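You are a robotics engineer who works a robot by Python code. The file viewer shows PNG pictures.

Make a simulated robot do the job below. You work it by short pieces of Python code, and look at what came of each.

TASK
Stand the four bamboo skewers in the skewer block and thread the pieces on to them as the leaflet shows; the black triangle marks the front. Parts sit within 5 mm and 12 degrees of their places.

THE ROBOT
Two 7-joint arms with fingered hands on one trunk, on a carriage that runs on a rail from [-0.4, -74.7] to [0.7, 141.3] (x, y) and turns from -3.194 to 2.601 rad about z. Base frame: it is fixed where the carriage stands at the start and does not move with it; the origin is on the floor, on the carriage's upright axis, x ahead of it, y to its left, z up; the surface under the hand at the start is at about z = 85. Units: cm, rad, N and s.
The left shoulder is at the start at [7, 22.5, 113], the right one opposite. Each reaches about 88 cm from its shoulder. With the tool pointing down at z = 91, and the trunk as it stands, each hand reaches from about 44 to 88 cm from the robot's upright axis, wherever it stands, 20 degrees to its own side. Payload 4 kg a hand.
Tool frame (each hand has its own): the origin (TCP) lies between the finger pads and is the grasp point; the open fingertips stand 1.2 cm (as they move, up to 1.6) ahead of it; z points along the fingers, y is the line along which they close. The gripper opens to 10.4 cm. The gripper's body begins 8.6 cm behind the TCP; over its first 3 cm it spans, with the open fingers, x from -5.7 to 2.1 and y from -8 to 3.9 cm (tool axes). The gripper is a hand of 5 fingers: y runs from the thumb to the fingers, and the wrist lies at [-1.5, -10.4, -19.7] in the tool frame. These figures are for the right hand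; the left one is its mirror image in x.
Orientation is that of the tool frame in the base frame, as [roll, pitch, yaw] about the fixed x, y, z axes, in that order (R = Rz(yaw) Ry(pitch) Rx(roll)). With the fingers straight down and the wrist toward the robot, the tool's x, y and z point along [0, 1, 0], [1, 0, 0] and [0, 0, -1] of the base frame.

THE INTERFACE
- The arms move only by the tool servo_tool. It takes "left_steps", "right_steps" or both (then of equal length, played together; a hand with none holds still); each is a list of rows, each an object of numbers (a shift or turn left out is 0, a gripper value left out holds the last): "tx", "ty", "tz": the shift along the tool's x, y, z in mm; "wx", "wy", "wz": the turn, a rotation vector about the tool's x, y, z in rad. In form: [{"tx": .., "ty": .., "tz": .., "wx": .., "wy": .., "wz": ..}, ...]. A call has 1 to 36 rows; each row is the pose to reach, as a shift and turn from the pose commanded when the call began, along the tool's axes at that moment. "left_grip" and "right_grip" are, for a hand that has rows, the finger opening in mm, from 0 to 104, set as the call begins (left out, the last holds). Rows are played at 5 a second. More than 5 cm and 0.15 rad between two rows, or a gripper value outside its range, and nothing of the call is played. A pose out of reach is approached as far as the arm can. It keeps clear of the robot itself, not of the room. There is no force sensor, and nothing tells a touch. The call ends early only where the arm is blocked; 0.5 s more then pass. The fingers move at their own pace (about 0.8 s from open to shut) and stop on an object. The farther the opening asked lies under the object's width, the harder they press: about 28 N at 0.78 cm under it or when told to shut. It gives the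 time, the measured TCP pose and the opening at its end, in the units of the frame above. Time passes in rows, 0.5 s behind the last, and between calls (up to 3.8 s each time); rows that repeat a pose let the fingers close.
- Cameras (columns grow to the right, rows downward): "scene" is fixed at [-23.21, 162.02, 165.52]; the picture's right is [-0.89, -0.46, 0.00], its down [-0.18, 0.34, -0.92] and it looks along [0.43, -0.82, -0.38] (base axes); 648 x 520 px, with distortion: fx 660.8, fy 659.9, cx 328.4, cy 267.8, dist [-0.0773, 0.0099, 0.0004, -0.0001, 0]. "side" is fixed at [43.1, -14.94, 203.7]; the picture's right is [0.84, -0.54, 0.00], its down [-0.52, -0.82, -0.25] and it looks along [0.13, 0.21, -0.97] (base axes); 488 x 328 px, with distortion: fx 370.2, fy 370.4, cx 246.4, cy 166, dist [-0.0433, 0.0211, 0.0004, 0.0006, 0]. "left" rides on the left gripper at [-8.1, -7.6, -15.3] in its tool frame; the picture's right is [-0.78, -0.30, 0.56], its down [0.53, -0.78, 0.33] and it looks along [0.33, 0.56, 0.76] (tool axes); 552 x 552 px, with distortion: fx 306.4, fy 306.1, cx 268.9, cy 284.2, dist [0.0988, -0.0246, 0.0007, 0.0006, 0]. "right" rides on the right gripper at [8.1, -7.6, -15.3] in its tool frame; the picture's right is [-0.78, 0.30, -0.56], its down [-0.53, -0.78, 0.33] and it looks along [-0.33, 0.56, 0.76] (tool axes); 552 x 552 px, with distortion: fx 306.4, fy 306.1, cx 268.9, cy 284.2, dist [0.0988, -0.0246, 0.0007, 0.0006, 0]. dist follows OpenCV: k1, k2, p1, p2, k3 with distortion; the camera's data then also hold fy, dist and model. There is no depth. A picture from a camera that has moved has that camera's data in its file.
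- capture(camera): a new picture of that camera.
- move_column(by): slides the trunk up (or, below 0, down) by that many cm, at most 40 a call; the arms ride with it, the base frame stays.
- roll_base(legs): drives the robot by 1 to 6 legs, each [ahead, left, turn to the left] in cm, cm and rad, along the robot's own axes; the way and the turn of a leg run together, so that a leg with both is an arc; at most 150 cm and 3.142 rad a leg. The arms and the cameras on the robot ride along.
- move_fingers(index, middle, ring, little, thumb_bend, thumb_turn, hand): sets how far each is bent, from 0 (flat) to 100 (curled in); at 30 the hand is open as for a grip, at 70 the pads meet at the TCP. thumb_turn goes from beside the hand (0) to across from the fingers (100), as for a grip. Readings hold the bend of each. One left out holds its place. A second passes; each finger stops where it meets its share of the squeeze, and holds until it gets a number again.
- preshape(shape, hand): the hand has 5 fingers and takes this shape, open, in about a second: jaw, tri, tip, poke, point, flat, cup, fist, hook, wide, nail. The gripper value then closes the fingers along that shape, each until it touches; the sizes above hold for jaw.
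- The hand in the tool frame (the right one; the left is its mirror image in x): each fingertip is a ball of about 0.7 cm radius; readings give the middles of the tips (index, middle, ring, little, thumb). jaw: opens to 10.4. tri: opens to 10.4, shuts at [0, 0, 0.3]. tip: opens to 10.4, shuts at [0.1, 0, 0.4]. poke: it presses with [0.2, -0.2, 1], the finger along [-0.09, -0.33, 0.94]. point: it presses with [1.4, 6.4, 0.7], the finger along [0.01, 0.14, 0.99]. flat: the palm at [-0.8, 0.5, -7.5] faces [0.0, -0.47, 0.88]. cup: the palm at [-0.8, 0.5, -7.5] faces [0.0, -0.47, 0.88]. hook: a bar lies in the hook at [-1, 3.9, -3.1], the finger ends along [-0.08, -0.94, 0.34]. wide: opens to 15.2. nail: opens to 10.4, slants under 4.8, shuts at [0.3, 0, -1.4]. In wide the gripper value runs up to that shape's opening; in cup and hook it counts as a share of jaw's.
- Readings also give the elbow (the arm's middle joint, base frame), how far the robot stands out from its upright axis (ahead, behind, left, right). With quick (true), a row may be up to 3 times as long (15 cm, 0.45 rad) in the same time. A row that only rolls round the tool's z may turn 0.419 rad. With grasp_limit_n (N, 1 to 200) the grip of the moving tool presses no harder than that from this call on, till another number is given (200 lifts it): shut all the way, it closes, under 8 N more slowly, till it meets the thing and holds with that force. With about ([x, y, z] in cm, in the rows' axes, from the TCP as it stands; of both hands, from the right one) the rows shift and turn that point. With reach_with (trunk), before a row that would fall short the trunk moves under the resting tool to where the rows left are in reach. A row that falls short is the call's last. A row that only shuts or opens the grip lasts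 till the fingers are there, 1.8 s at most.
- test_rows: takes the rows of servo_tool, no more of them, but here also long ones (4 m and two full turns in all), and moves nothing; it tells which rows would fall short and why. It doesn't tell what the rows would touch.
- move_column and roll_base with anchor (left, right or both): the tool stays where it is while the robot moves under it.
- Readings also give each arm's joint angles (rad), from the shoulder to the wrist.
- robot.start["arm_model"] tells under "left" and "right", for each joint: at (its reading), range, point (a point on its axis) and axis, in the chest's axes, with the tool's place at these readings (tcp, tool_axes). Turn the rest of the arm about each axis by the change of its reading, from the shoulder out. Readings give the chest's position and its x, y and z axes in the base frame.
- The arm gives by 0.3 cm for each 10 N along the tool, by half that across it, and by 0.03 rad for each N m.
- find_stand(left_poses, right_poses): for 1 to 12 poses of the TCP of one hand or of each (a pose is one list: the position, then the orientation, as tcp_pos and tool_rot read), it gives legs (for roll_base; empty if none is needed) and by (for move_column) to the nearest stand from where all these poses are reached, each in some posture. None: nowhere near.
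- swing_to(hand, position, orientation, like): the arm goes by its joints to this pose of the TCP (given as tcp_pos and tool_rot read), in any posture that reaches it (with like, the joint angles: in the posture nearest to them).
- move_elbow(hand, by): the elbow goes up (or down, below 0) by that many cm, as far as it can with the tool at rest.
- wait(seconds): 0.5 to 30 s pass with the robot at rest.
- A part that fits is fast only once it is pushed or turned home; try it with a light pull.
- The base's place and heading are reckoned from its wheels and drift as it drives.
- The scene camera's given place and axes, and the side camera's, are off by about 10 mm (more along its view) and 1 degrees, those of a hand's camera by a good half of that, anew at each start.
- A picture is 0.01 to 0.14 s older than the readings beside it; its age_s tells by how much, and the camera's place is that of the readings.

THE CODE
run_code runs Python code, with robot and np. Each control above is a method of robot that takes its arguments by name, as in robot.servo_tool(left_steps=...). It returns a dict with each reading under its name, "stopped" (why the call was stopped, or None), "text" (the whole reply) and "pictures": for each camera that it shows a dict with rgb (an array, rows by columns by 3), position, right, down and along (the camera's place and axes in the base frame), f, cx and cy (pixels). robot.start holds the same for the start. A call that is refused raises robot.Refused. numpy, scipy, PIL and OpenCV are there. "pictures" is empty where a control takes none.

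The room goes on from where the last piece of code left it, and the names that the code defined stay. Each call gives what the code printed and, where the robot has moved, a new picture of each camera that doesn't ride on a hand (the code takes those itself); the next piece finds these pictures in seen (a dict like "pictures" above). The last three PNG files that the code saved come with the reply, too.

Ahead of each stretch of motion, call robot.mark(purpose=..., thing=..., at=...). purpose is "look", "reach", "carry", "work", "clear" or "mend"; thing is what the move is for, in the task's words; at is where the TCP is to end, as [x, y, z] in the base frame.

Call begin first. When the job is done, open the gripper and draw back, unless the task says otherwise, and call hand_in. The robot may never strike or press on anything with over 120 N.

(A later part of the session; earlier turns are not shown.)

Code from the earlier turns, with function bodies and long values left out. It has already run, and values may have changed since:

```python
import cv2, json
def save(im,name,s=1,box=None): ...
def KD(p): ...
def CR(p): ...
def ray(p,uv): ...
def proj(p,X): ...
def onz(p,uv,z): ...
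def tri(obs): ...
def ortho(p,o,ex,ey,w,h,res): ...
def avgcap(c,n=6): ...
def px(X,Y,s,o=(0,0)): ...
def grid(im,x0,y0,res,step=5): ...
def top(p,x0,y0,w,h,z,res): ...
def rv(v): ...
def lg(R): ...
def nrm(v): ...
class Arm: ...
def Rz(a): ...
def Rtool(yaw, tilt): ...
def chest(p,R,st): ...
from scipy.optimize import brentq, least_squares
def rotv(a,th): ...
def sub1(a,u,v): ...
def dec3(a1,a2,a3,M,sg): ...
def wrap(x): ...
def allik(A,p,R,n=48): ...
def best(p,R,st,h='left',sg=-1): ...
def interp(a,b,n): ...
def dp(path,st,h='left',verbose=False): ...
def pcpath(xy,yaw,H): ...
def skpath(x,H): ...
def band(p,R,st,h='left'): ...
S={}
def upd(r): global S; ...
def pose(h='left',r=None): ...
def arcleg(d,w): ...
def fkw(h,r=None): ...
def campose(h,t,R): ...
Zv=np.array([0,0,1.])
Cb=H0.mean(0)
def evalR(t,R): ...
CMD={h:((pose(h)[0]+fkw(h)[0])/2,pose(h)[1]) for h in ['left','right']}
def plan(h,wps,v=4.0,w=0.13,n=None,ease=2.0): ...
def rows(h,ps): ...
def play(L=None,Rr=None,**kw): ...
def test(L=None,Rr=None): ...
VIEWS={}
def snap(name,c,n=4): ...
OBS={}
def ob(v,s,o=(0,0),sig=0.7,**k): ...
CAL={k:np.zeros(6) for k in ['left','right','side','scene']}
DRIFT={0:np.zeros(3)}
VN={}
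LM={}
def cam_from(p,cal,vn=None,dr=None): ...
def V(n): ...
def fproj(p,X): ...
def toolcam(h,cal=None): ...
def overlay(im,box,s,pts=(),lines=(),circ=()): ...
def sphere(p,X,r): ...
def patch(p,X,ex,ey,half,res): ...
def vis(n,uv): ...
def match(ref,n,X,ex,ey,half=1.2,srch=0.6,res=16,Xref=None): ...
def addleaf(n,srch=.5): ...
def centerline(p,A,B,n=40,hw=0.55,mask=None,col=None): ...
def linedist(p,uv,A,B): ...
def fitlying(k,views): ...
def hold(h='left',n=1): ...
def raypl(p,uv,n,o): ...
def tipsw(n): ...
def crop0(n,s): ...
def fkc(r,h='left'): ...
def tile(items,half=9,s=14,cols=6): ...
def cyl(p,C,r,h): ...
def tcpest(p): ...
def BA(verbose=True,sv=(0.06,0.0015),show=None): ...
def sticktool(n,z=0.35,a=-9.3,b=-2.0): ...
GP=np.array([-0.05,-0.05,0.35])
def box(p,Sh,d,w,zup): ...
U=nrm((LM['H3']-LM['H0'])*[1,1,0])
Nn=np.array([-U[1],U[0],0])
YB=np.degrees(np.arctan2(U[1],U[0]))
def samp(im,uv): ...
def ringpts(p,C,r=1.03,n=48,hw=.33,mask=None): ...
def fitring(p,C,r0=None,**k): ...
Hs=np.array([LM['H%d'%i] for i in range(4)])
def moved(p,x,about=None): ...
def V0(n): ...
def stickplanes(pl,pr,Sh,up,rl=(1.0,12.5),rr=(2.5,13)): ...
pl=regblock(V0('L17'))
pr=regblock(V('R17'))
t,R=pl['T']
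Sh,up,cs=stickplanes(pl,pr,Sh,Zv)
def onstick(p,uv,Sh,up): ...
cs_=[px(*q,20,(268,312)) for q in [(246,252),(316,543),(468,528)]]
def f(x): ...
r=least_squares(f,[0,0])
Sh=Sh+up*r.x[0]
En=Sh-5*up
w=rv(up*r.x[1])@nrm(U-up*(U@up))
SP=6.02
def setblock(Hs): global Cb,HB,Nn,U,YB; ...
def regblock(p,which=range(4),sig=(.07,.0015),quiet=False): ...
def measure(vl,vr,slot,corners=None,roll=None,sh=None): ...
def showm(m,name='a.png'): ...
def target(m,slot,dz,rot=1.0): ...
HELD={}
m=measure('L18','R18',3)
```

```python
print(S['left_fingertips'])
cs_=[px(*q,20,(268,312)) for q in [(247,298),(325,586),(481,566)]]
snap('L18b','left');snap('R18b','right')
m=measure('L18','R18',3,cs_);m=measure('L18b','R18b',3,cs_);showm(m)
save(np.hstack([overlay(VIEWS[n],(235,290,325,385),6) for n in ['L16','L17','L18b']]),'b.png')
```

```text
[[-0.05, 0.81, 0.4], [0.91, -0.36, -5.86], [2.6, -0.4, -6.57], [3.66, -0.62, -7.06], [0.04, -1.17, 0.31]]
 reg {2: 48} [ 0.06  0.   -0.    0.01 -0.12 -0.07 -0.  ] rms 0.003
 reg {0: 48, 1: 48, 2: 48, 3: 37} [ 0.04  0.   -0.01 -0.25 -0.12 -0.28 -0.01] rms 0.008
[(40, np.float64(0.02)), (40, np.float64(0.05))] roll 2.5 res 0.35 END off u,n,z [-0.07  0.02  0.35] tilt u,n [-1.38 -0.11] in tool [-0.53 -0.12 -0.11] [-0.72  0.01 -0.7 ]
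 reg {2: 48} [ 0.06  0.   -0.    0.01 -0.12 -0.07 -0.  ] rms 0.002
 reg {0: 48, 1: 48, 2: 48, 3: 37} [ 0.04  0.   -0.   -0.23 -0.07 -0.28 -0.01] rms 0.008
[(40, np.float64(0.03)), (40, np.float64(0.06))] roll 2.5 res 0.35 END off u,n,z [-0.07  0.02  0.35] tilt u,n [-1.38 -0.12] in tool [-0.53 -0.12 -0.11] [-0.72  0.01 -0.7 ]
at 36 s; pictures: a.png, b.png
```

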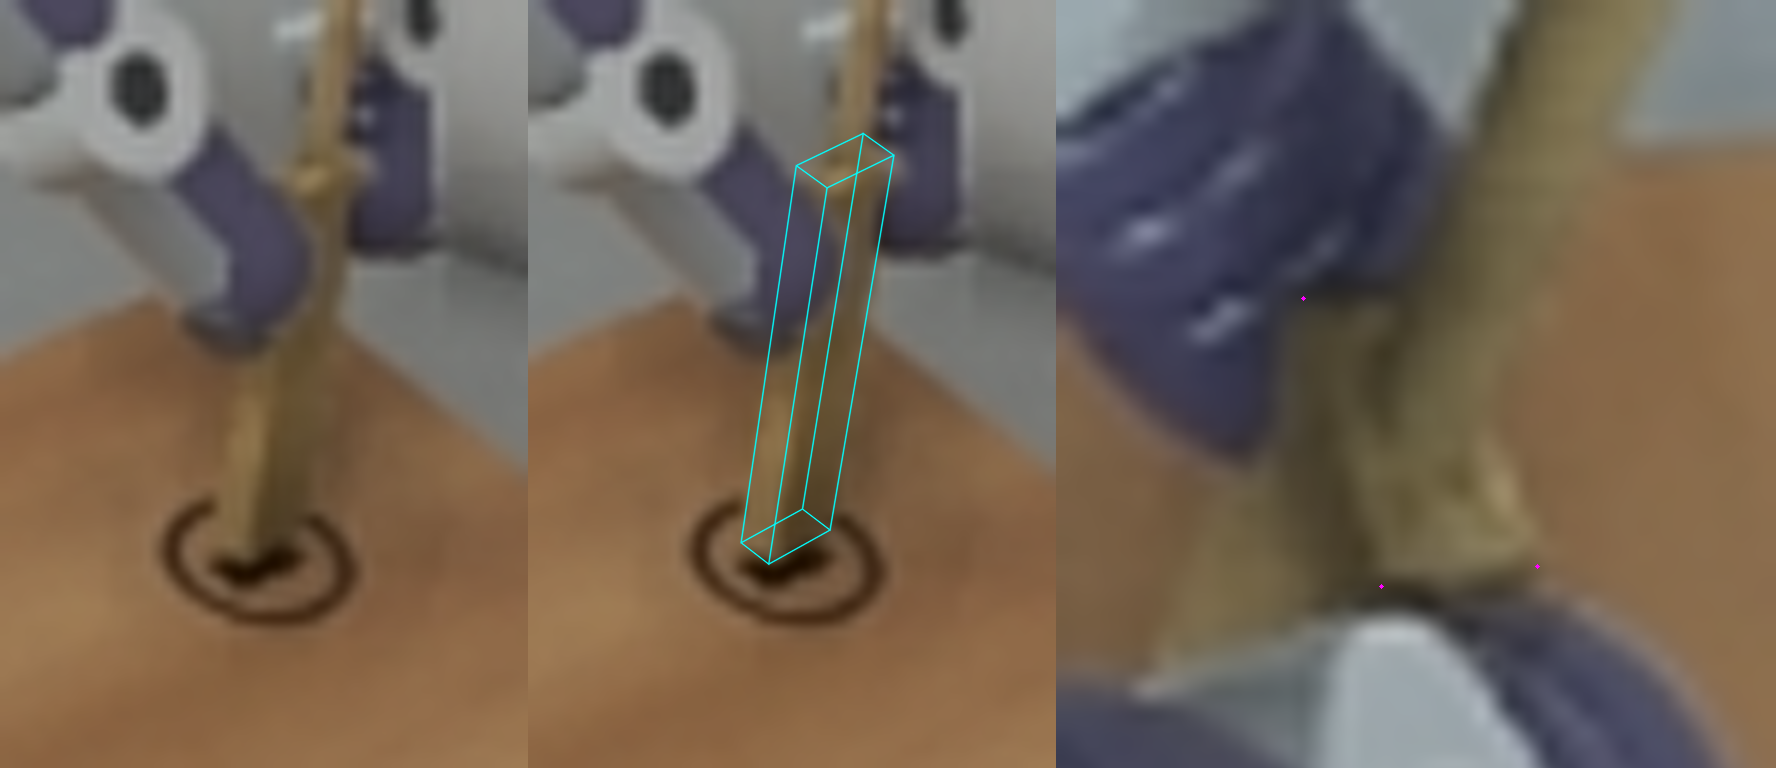

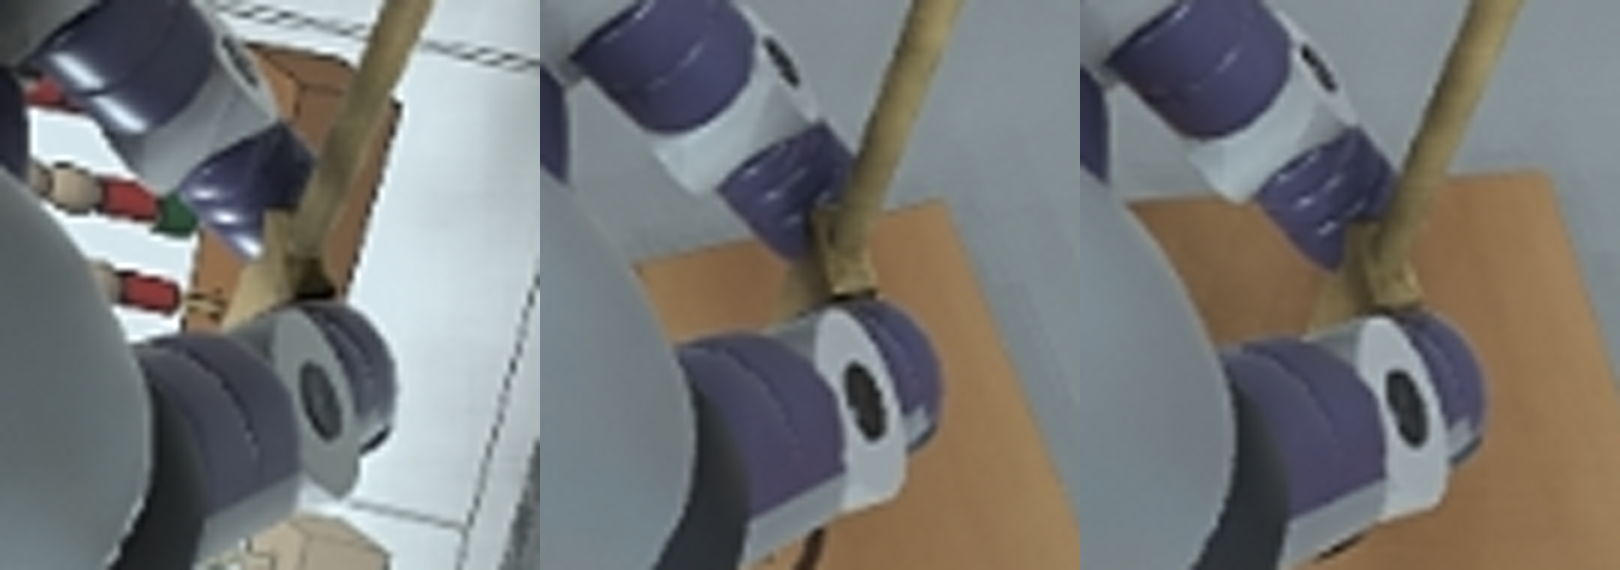

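```python
robot.mark(purpose='work',thing='bamboo skewer',at=[70.3,-32.2,91.3])
a=target(m,3,.2,.8);b=target(m,3,-.25,.8)
play([a,((a[0]+b[0])/2,a[1]),b]);print(S['left_fingertips'])
snap('L19','left');snap('R19','right');m=measure('L19','R19',3);showm(m)
```

```text
left n 3 cmd [ 70.48 -32.21  94.  ] read-cmd [-0.12  0.21  0.2 ] rot mrad [0.2 0.  0.4] open 0.37 q [0.927, 0.827, -0.956, 1.178, 1.95, -0.824, -0.012] elbow [37.83, -0.13, 109.53] chest z 123.14
[[-0.05, 0.81, 0.4], [0.91, -0.36, -5.86], [2.6, -0.4, -6.57], [3.66, -0.62, -7.06], [0.04, -1.17, 0.31]]
 reg {2: 48} [ 0.05 -0.02  0.   -0.05 -0.08  0.01  0.  ] rms 0.003
 reg {0: 48, 1: 48, 2: 48, 3: 35} [ 0.04  0.01 -0.03 -0.19  0.23  0.14 -0.01] rms 0.008
[(40, np.float64(0.03)), (40, np.float64(0.04))] roll 0.5 res 0.37 END off u,n,z [-0.04  0.02 -0.11] tilt u,n [-0.46 -0.19] in tool [-0.5  -0.09 -0.05] [-0.72  0.01 -0.7 ]
at 37 s; pictures: scene, side, a.png
```

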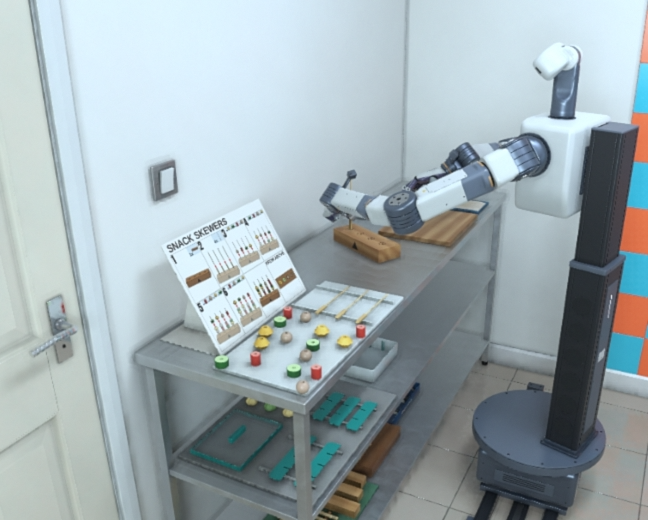

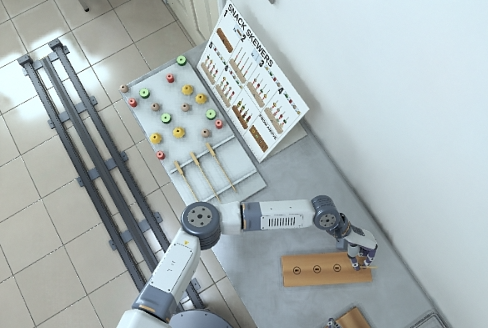

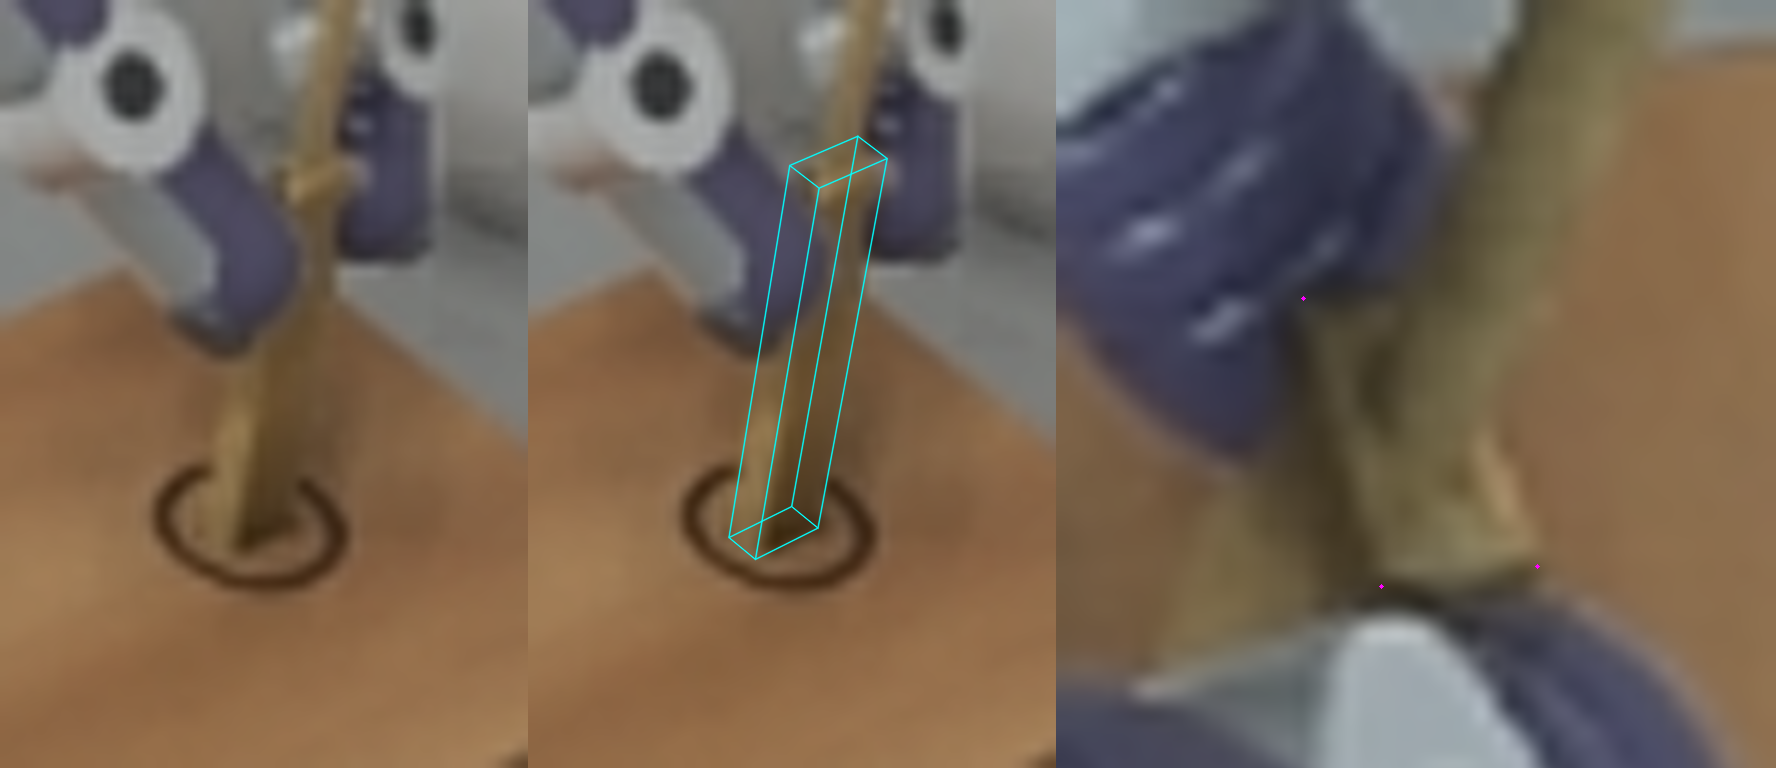

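```python
t,R=CMD['left']
play(plan('left',[(t+U*.03+[0,0,-1.0],R)],v=.4,ease=1));print(S['left_fingertips'])
snap('L20','left');snap('R20','right');m=measure('L20','R20',3);showm(m)
```

```text
left n 4 cmd [ 70.51 -32.22  93.  ] read-cmd [-0.08 -0.04 -0.08] rot mrad [0.2 0.  0.4] open 0.37 q [0.911, 0.812, -0.949, 1.154, 1.955, -0.82, -0.04] elbow [38.19, -0.53, 109.17] chest z 123.14
[[-0.05, 0.81, 0.4], [0.91, -0.36, -5.86], [2.6, -0.4, -6.57], [3.66, -0.62, -7.06], [-0.03, -1.16, 0.26]]
 reg {2: 48} [ 0.    0.01 -0.01  0.01 -0.01 -0.04  0.  ] rms 0.003
 reg {0: 48, 1: 48, 2: 48, 3: 31} [ 0.05  0.01 -0.01 -0.13  0.02 -0.08 -0.01] rms 0.008
[(39, np.float64(0.03)), (40, np.float64(0.04))] roll 0.3 res 0.39 END off u,n,z [ 0.02  0.04 -1.31] tilt u,n [ 0.62 -1.47] in tool [-0.49 -0.09 -0.03] [-0.73  0.02 -0.68]
at 38 s; pictures: scene, side, a.png
```

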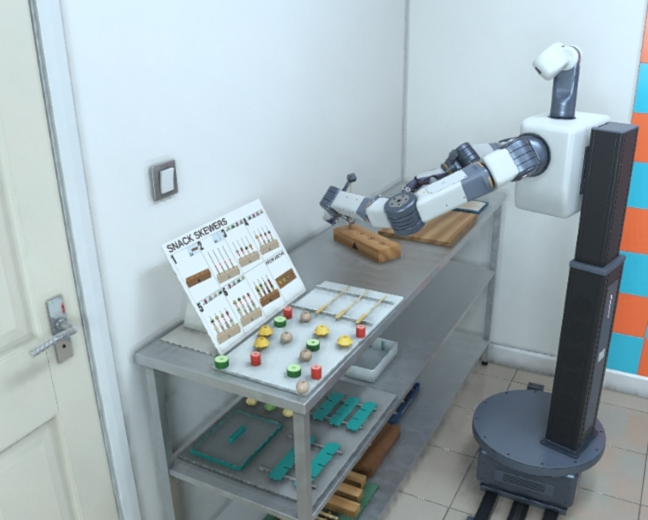

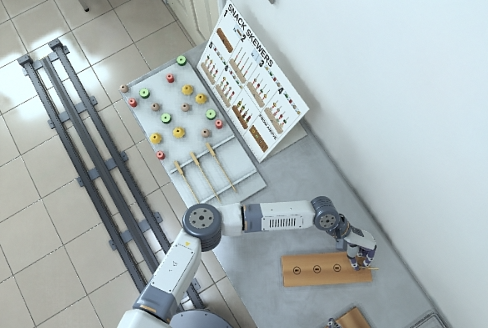

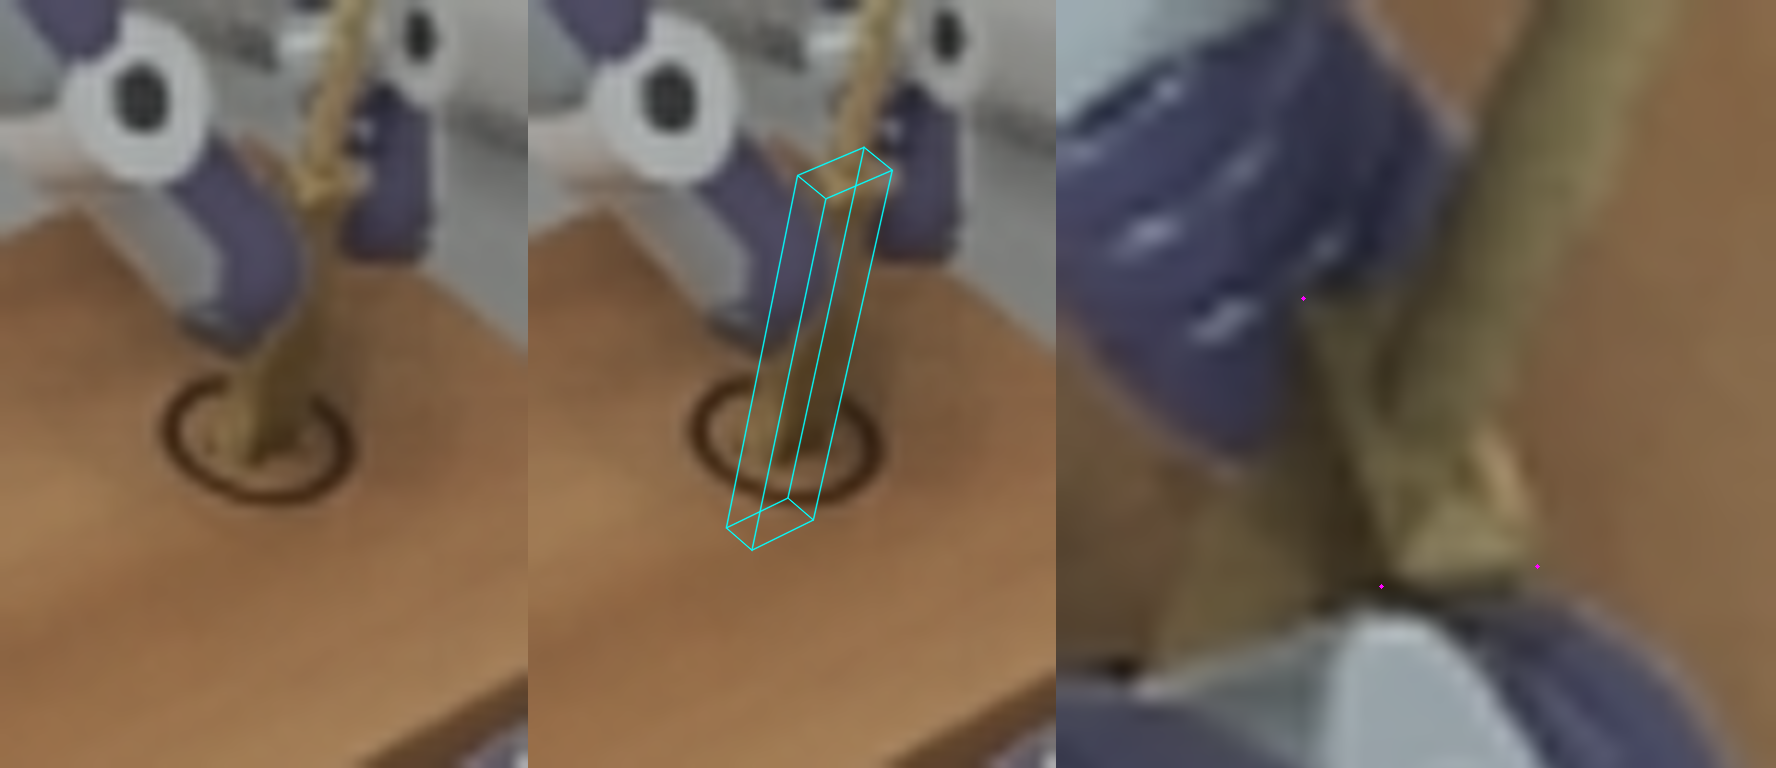

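```python
t,R=CMD['left']
play(plan('left',[(t-U*.04+Nn*.08+[0,0,-.4],R),(t-U*.05+Nn*.1+[0,0,-1.7],R)],v=.5,ease=1));print(S['left_fingertips'])
snap('L21','left');snap('R21','right');m=measure('L21','R21',3);showm(m);save(VIEWS['R21'],'b.png',4,(130,60,380,310))
```

```text
left n 4 cmd [ 70.51 -32.11  91.3 ] read-cmd [-0.14  0.09  0.1 ] rot mrad [0.2 0.  0.4] open 0.37 q [0.885, 0.792, -0.937, 1.122, 1.963, -0.815, -0.084] elbow [38.41, -1.11, 108.09] chest z 123.14
[[-0.05, 0.81, 0.4], [0.91, -0.36, -5.86], [2.6, -0.4, -6.57], [3.66, -0.62, -7.06], [-0.03, -1.16, 0.26]]
 reg {2: 48} [ 0.05  0.   -0.01 -0.01 -0.05 -0.06  0.  ] rms 0.003
 reg {0: 48, 1: 48, 2: 48, 3: 16} [ 0.04  0.01 -0.03 -0.02  0.32 -0.21 -0.01] rms 0.007
[(35, np.float64(0.05)), (40, np.float64(0.05))] roll 0.6 res 0.36 END off u,n,z [ 0.01 -0.   -2.91] tilt u,n [-0.71  0.68] in tool [-0.51 -0.09 -0.06] [-0.71  0.   -0.71]
at 39 s; pictures: scene, side, a.png, b.png
```

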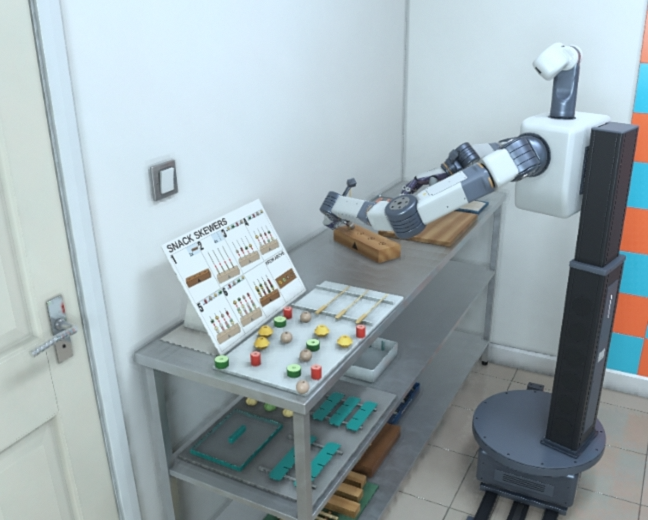

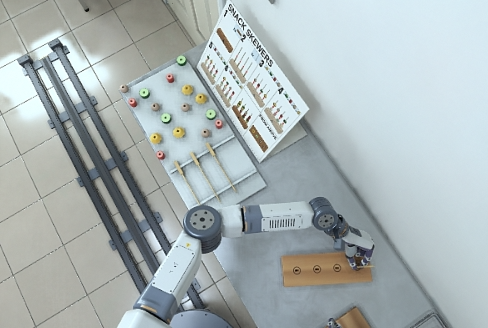

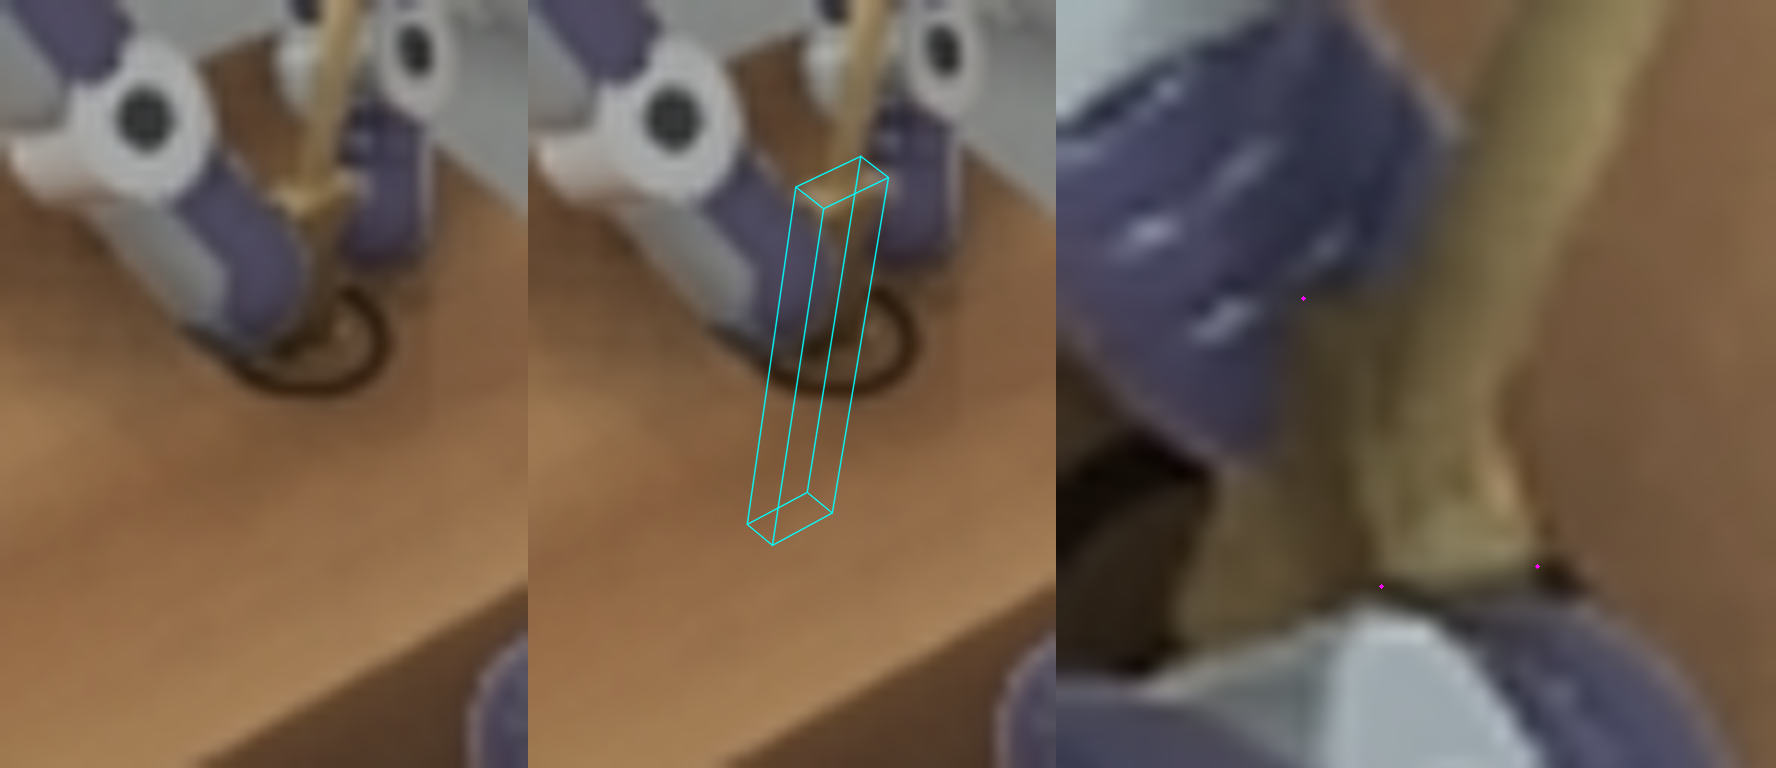

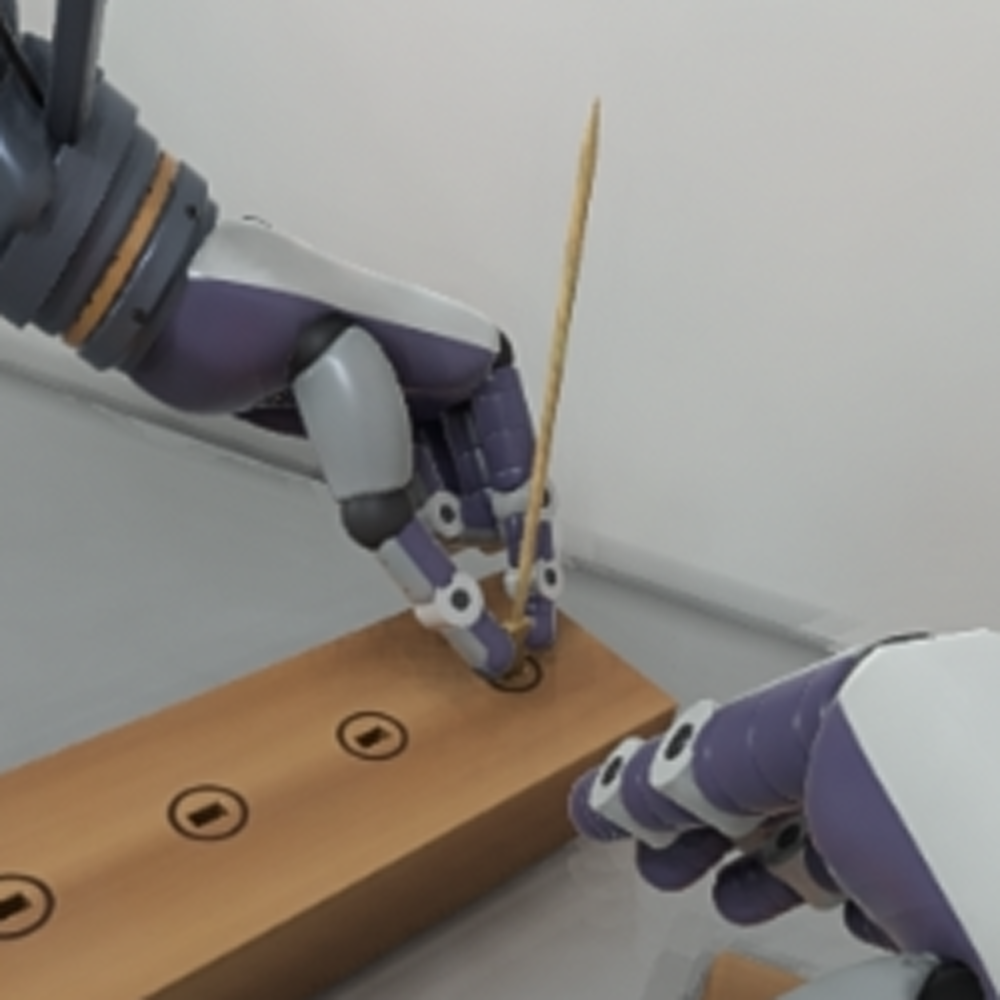

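```python
def tipz(p,Sh,up):
    # length along the shaft where the yellow ends
    im=p['rgb'].astype(np.float32);y=(im[...,0]-im[...,2]);s=np.linspace(12.5,16.5,161);e=nrm(np.cross(up,Sh-p['position']));g=np.linspace(-.5,.5,31)
    uv=fproj(p,(Sh+s[:,None,None]*up+g[None,:,None]*e).reshape(-1,3)).reshape(161,31,2);a=samp(y,uv);a=(a-np.r_[a[:,:3].T,a[:,-3:].T].mean(0)[:,None]).sum(1);a/=a[:15].mean()
    i=np.where(a>.5)[0].max();return s[i]
print('half-width point',tipz(m['pr'],m['Sh'],m['up'])+m['Sh'][2])
t,R=CMD['left']
play(plan('left',[(t+[0,0,-.5],R)],v=.25,ease=1));print(S['left_fingertips'])
snap('L22','left');snap('R22','right');m=measure('L22','R22',3);showm(m);print('half-width point',tipz(m['pr'],m['Sh'],m['up'])+m['Sh'][2])
```

```text
half-width point 106.20368888660802
left n 3 cmd [ 70.51 -32.11  90.8 ] read-cmd [-0.1   0.05  0.39] rot mrad [-1.9 -2.   2.3] open 0.41 q [0.881, 0.789, -0.932, 1.114, 1.967, -0.815, -0.094] elbow [38.04, -1.42, 108.09] chest z 123.15
[[-0.05, 0.81, 0.4], [0.91, -0.36, -5.86], [2.6, -0.4, -6.57], [3.66, -0.62, -7.06], [-0.03, -1.16, 0.26]]
 reg {2: 48} [ 0.01  0.03 -0.01  0.01 -0.04 -0.08  0.  ] rms 0.003
 reg {0: 48, 1: 48, 2: 48, 3: 12} [ 0.03  0.01 -0.01 -0.1   0.06  0.01 -0.01] rms 0.007
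[(35, np.float64(0.04)), (40, np.float64(0.05))] roll -0.9 res 0.7 END off u,n,z [ 0.01  0.01 -3.13] tilt u,n [-0.39  0.46] in tool [-0.5  -0.09  0.01] [-0.71  0.01 -0.7 ]
half-width point 106.10303157504774
at 40 s; pictures: scene, side, a.png
```

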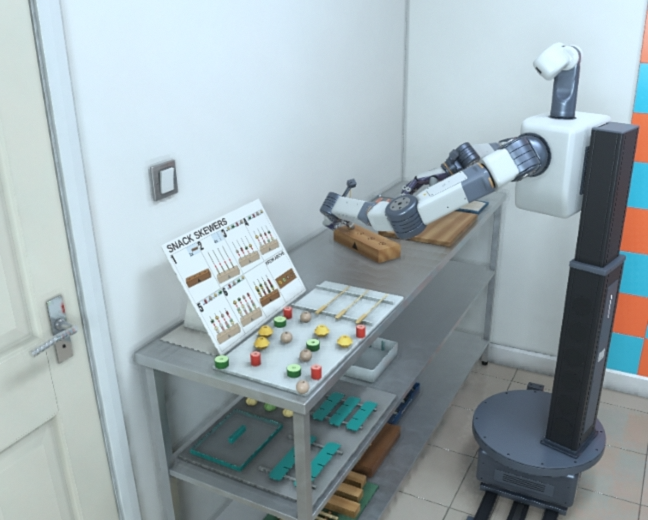

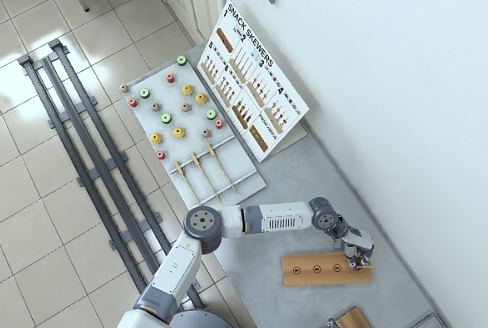

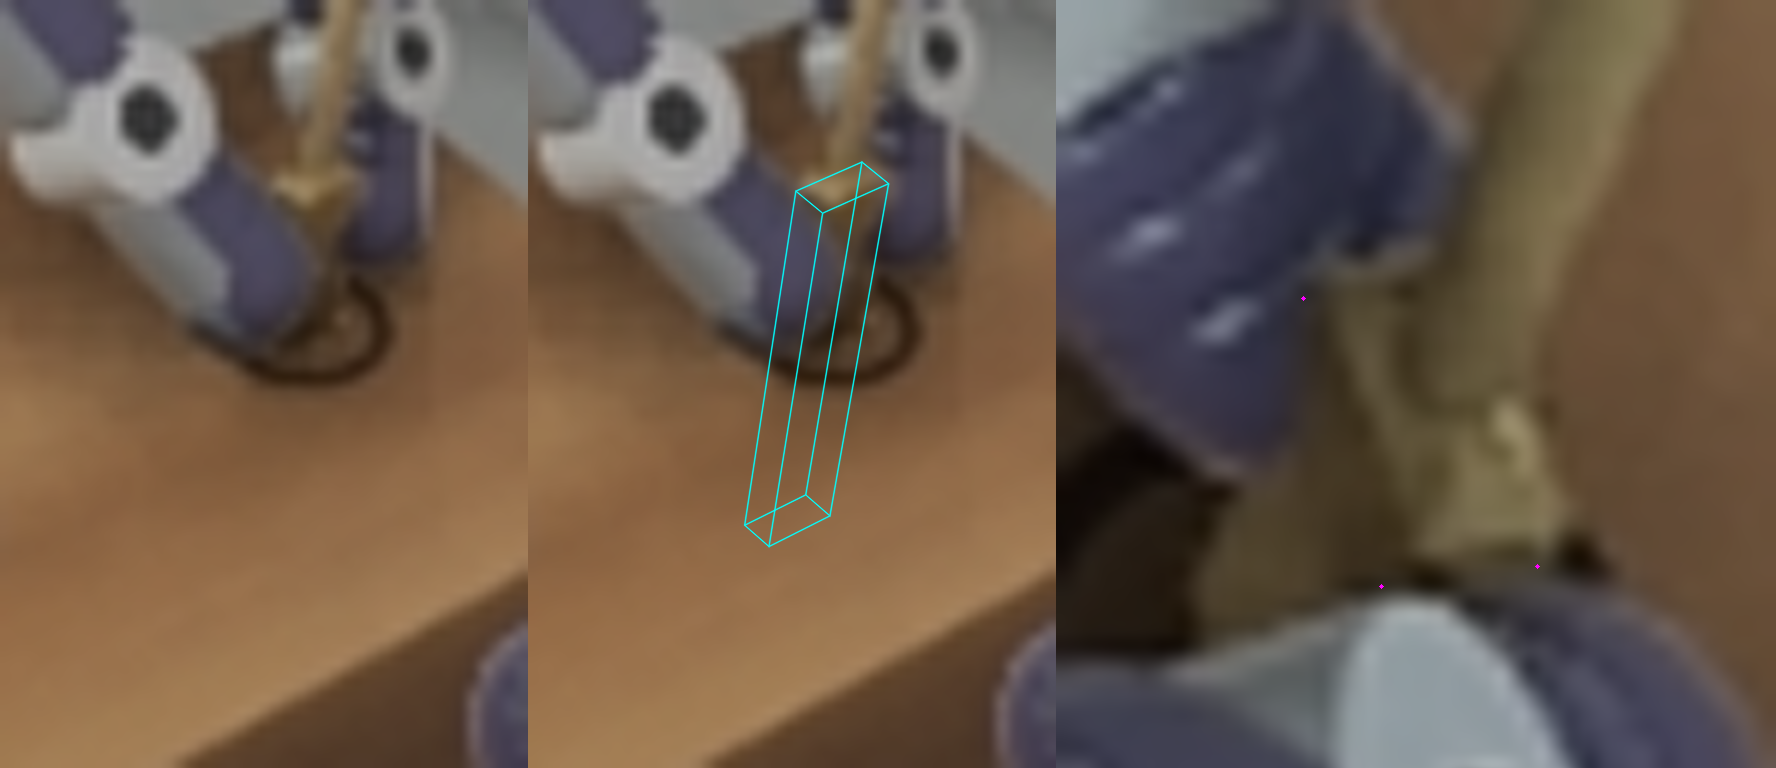

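```python
t,R=CMD['left']
play(plan('left',[(t+[0,0,.75],R)],v=.3,ease=1));print(S['left_fingertips'])
snap('L23','left');snap('R23','right');m=measure('L23','R23',3);showm(m);print('half-width point',tipz(m['pr'],m['Sh'],m['up'])+m['Sh'][2])
for n in ['L20','L21','L22','L23']: print(n,fkc(VIEWS[n]['S'])[0]-VIEWS[n]['cmd'][0],VIEWS[n]['S']['chest position'])
```

```text
left n 3 cmd [ 70.51 -32.11  91.55] read-cmd [-0.03  0.17 -0.01] rot mrad [1.4 2.6 1.6] open 0.36 q [0.887, 0.794, -0.935, 1.122, 1.96, -0.82, -0.079] elbow [38.24, -1.05, 108.43] chest z 123.14
[[-0.1, 0.95, 0.41], [0.91, -0.36, -5.86], [2.6, -0.4, -6.57], [3.66, -0.62, -7.06], [0.03, -1.18, 0.31]]
 reg {2: 48} [-0.   -0.02  0.01 -0.01  0.01  0.06  0.  ] rms 0.003
 reg {0: 48, 1: 48, 2: 48, 3: 20} [ 0.04  0.01 -0.03 -0.01  0.38 -0.11 -0.01] rms 0.008
[(35, np.float64(0.04)), (40, np.float64(0.05))] roll 1.5 res 0.62 END off u,n,z [ 0.03 -0.02 -2.8 ] tilt u,n [-0.67  1.76] in tool [-0.48 -0.07 -0.05] [-0.69  0.   -0.72]
half-width point 106.11023522350774
L20 [-0.04  0.09 -0.09] [-0.21, -37.86, 123.14]
L21 [-0.09  0.03 -0.08] [-0.22, -37.86, 123.14]
L22 [0.01 0.13 0.24] [-0.29, -37.86, 123.15]
L23 [-0.04  0.17 -0.19] [-0.23, -37.86, 123.14]
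at 41 s; pictures: scene, side, a.png
```

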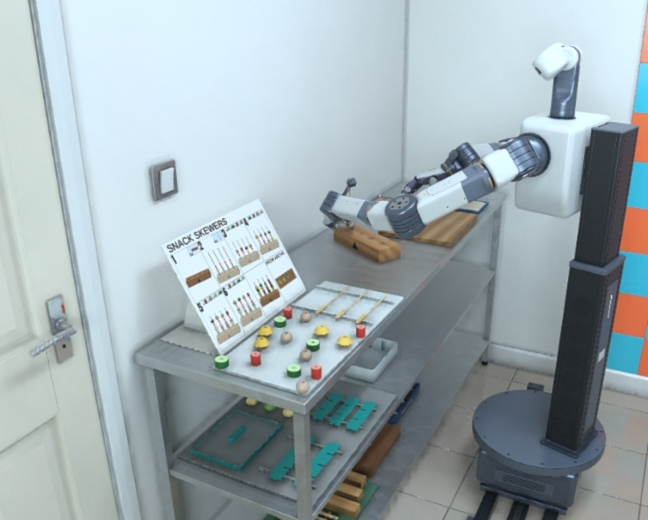

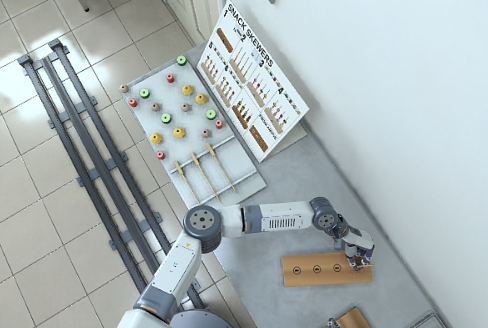

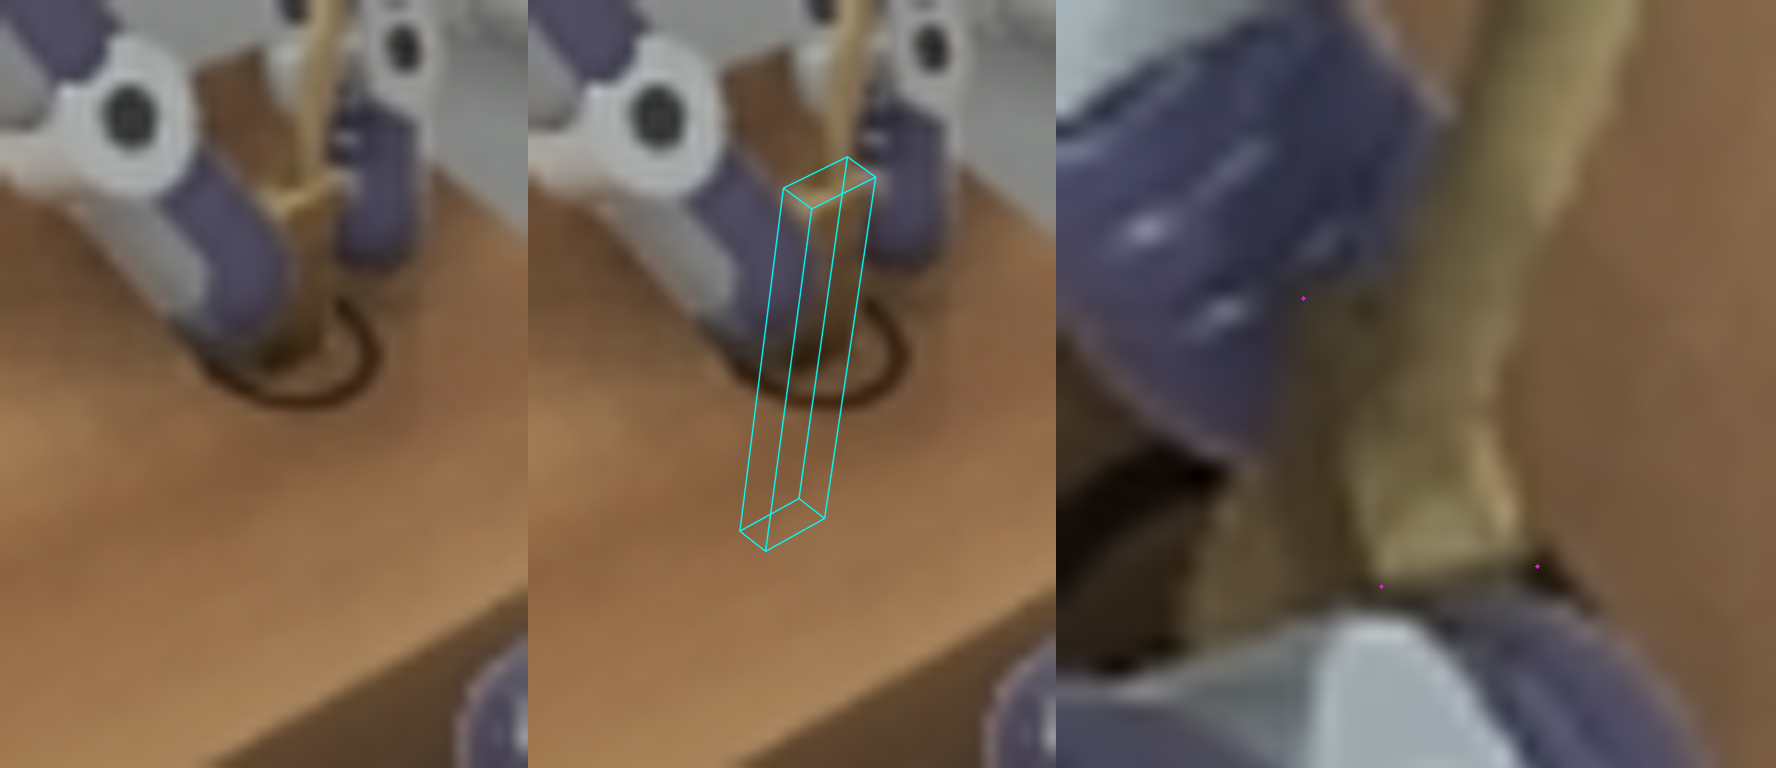

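```python
t,R=CMD['left']
play(plan('left',[(t-Nn*.05+[0,0,-.5],R)],v=.3,ease=1))
robot.mark(purpose='clear',thing='bamboo skewer',at=(t+Nn*5+[0,0,2]).round(1).tolist())
play(hold(),left_grip=22)
snap('L24','left');snap('R24','right')
def gripgoal(Sh,d):
    yaw=-np.degrees(np.arctan2(d[0],d[1]));Rg=Rtool(yaw,-45)
    t=Sh+.8*d-Rg@GP+[0.03,-.03,0];t[2]=87.48;return t,Rg
Sh3=(LM['P3a']+LM['P3b'])/2;d3=nrm([.38,19.75,0]);g=gripgoal(Sh3,d3);print(Sh3,g[0])
t,R=CMD['left']
L=plan('left',[(t+Nn*4+[0,0,1.5],R),([63,-8,97],Rtool(-17,10)),(g[0]+[.5,-4,6],Rtool(-2,-40)),(g[0]+[0,-.3,1.8],g[1]),g],v=4.2);test(L)
robot.mark(purpose='reach',thing='bamboo skewer',at=g[0].round(1).tolist())
play(L);print(S['left_fingertips'])
snap('L25','left');snap('R25','right')
save(np.hstack([overlay(VIEWS[n],(262,305,312,370),14) for n in ['L14','L25']]),'a.png');save(VIEWS['R25'],'b.png',4,(130,60,380,310))
```

```text
left n 3 cmd [ 70.49 -32.16  91.05] read-cmd [-0.05  0.04  0.26] rot mrad [-0.4 -1.2  1.9] open 0.36 q [0.881, 0.789, -0.93, 1.115, 1.962, -0.817, -0.089] elbow [38.04, -1.22, 108.05] chest z 123.15
left n 1 cmd [ 70.49 -32.16  91.05] read-cmd [ 0.    0.03 -0.03] rot mrad [ 0.5  0.7 -0.3] open 2.46 q [0.88, 0.787, -0.93, 1.115, 1.962, -0.817, -0.091] elbow [38.06, -1.29, 108.0] chest z 123.14
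[52.09 20.8  87.53] [52.18 21.36 87.48]
every row is in reach
left fingertips at the last pose, as now bent (base frame): [[54.0, 21.6, 87.1], [51.5, 18.6, 91.6], [51.4, 19.3, 93.2], [51.4, 19.5, 94.5], [50.2, 21.7, 87.3]]
left n 18 cmd [52.18 21.36 87.48] read-cmd [-0.02  0.21  0.04] rot mrad [-3.4  1.2 -5.4] open 2.44 q [0.651, 1.723, -1.447, 1.794, 0.124, -0.841, 1.121] elbow [20.37, 15.26, 125.42] chest z 122.79
[[-0.08, 1.82, 0.41], [0.91, -0.41, -4.68], [2.52, -0.67, -5.49], [3.62, -0.81, -6.03], [-0.03, -1.89, 0.29]]
at 47 s; pictures: scene, side, a.png, b.png
```

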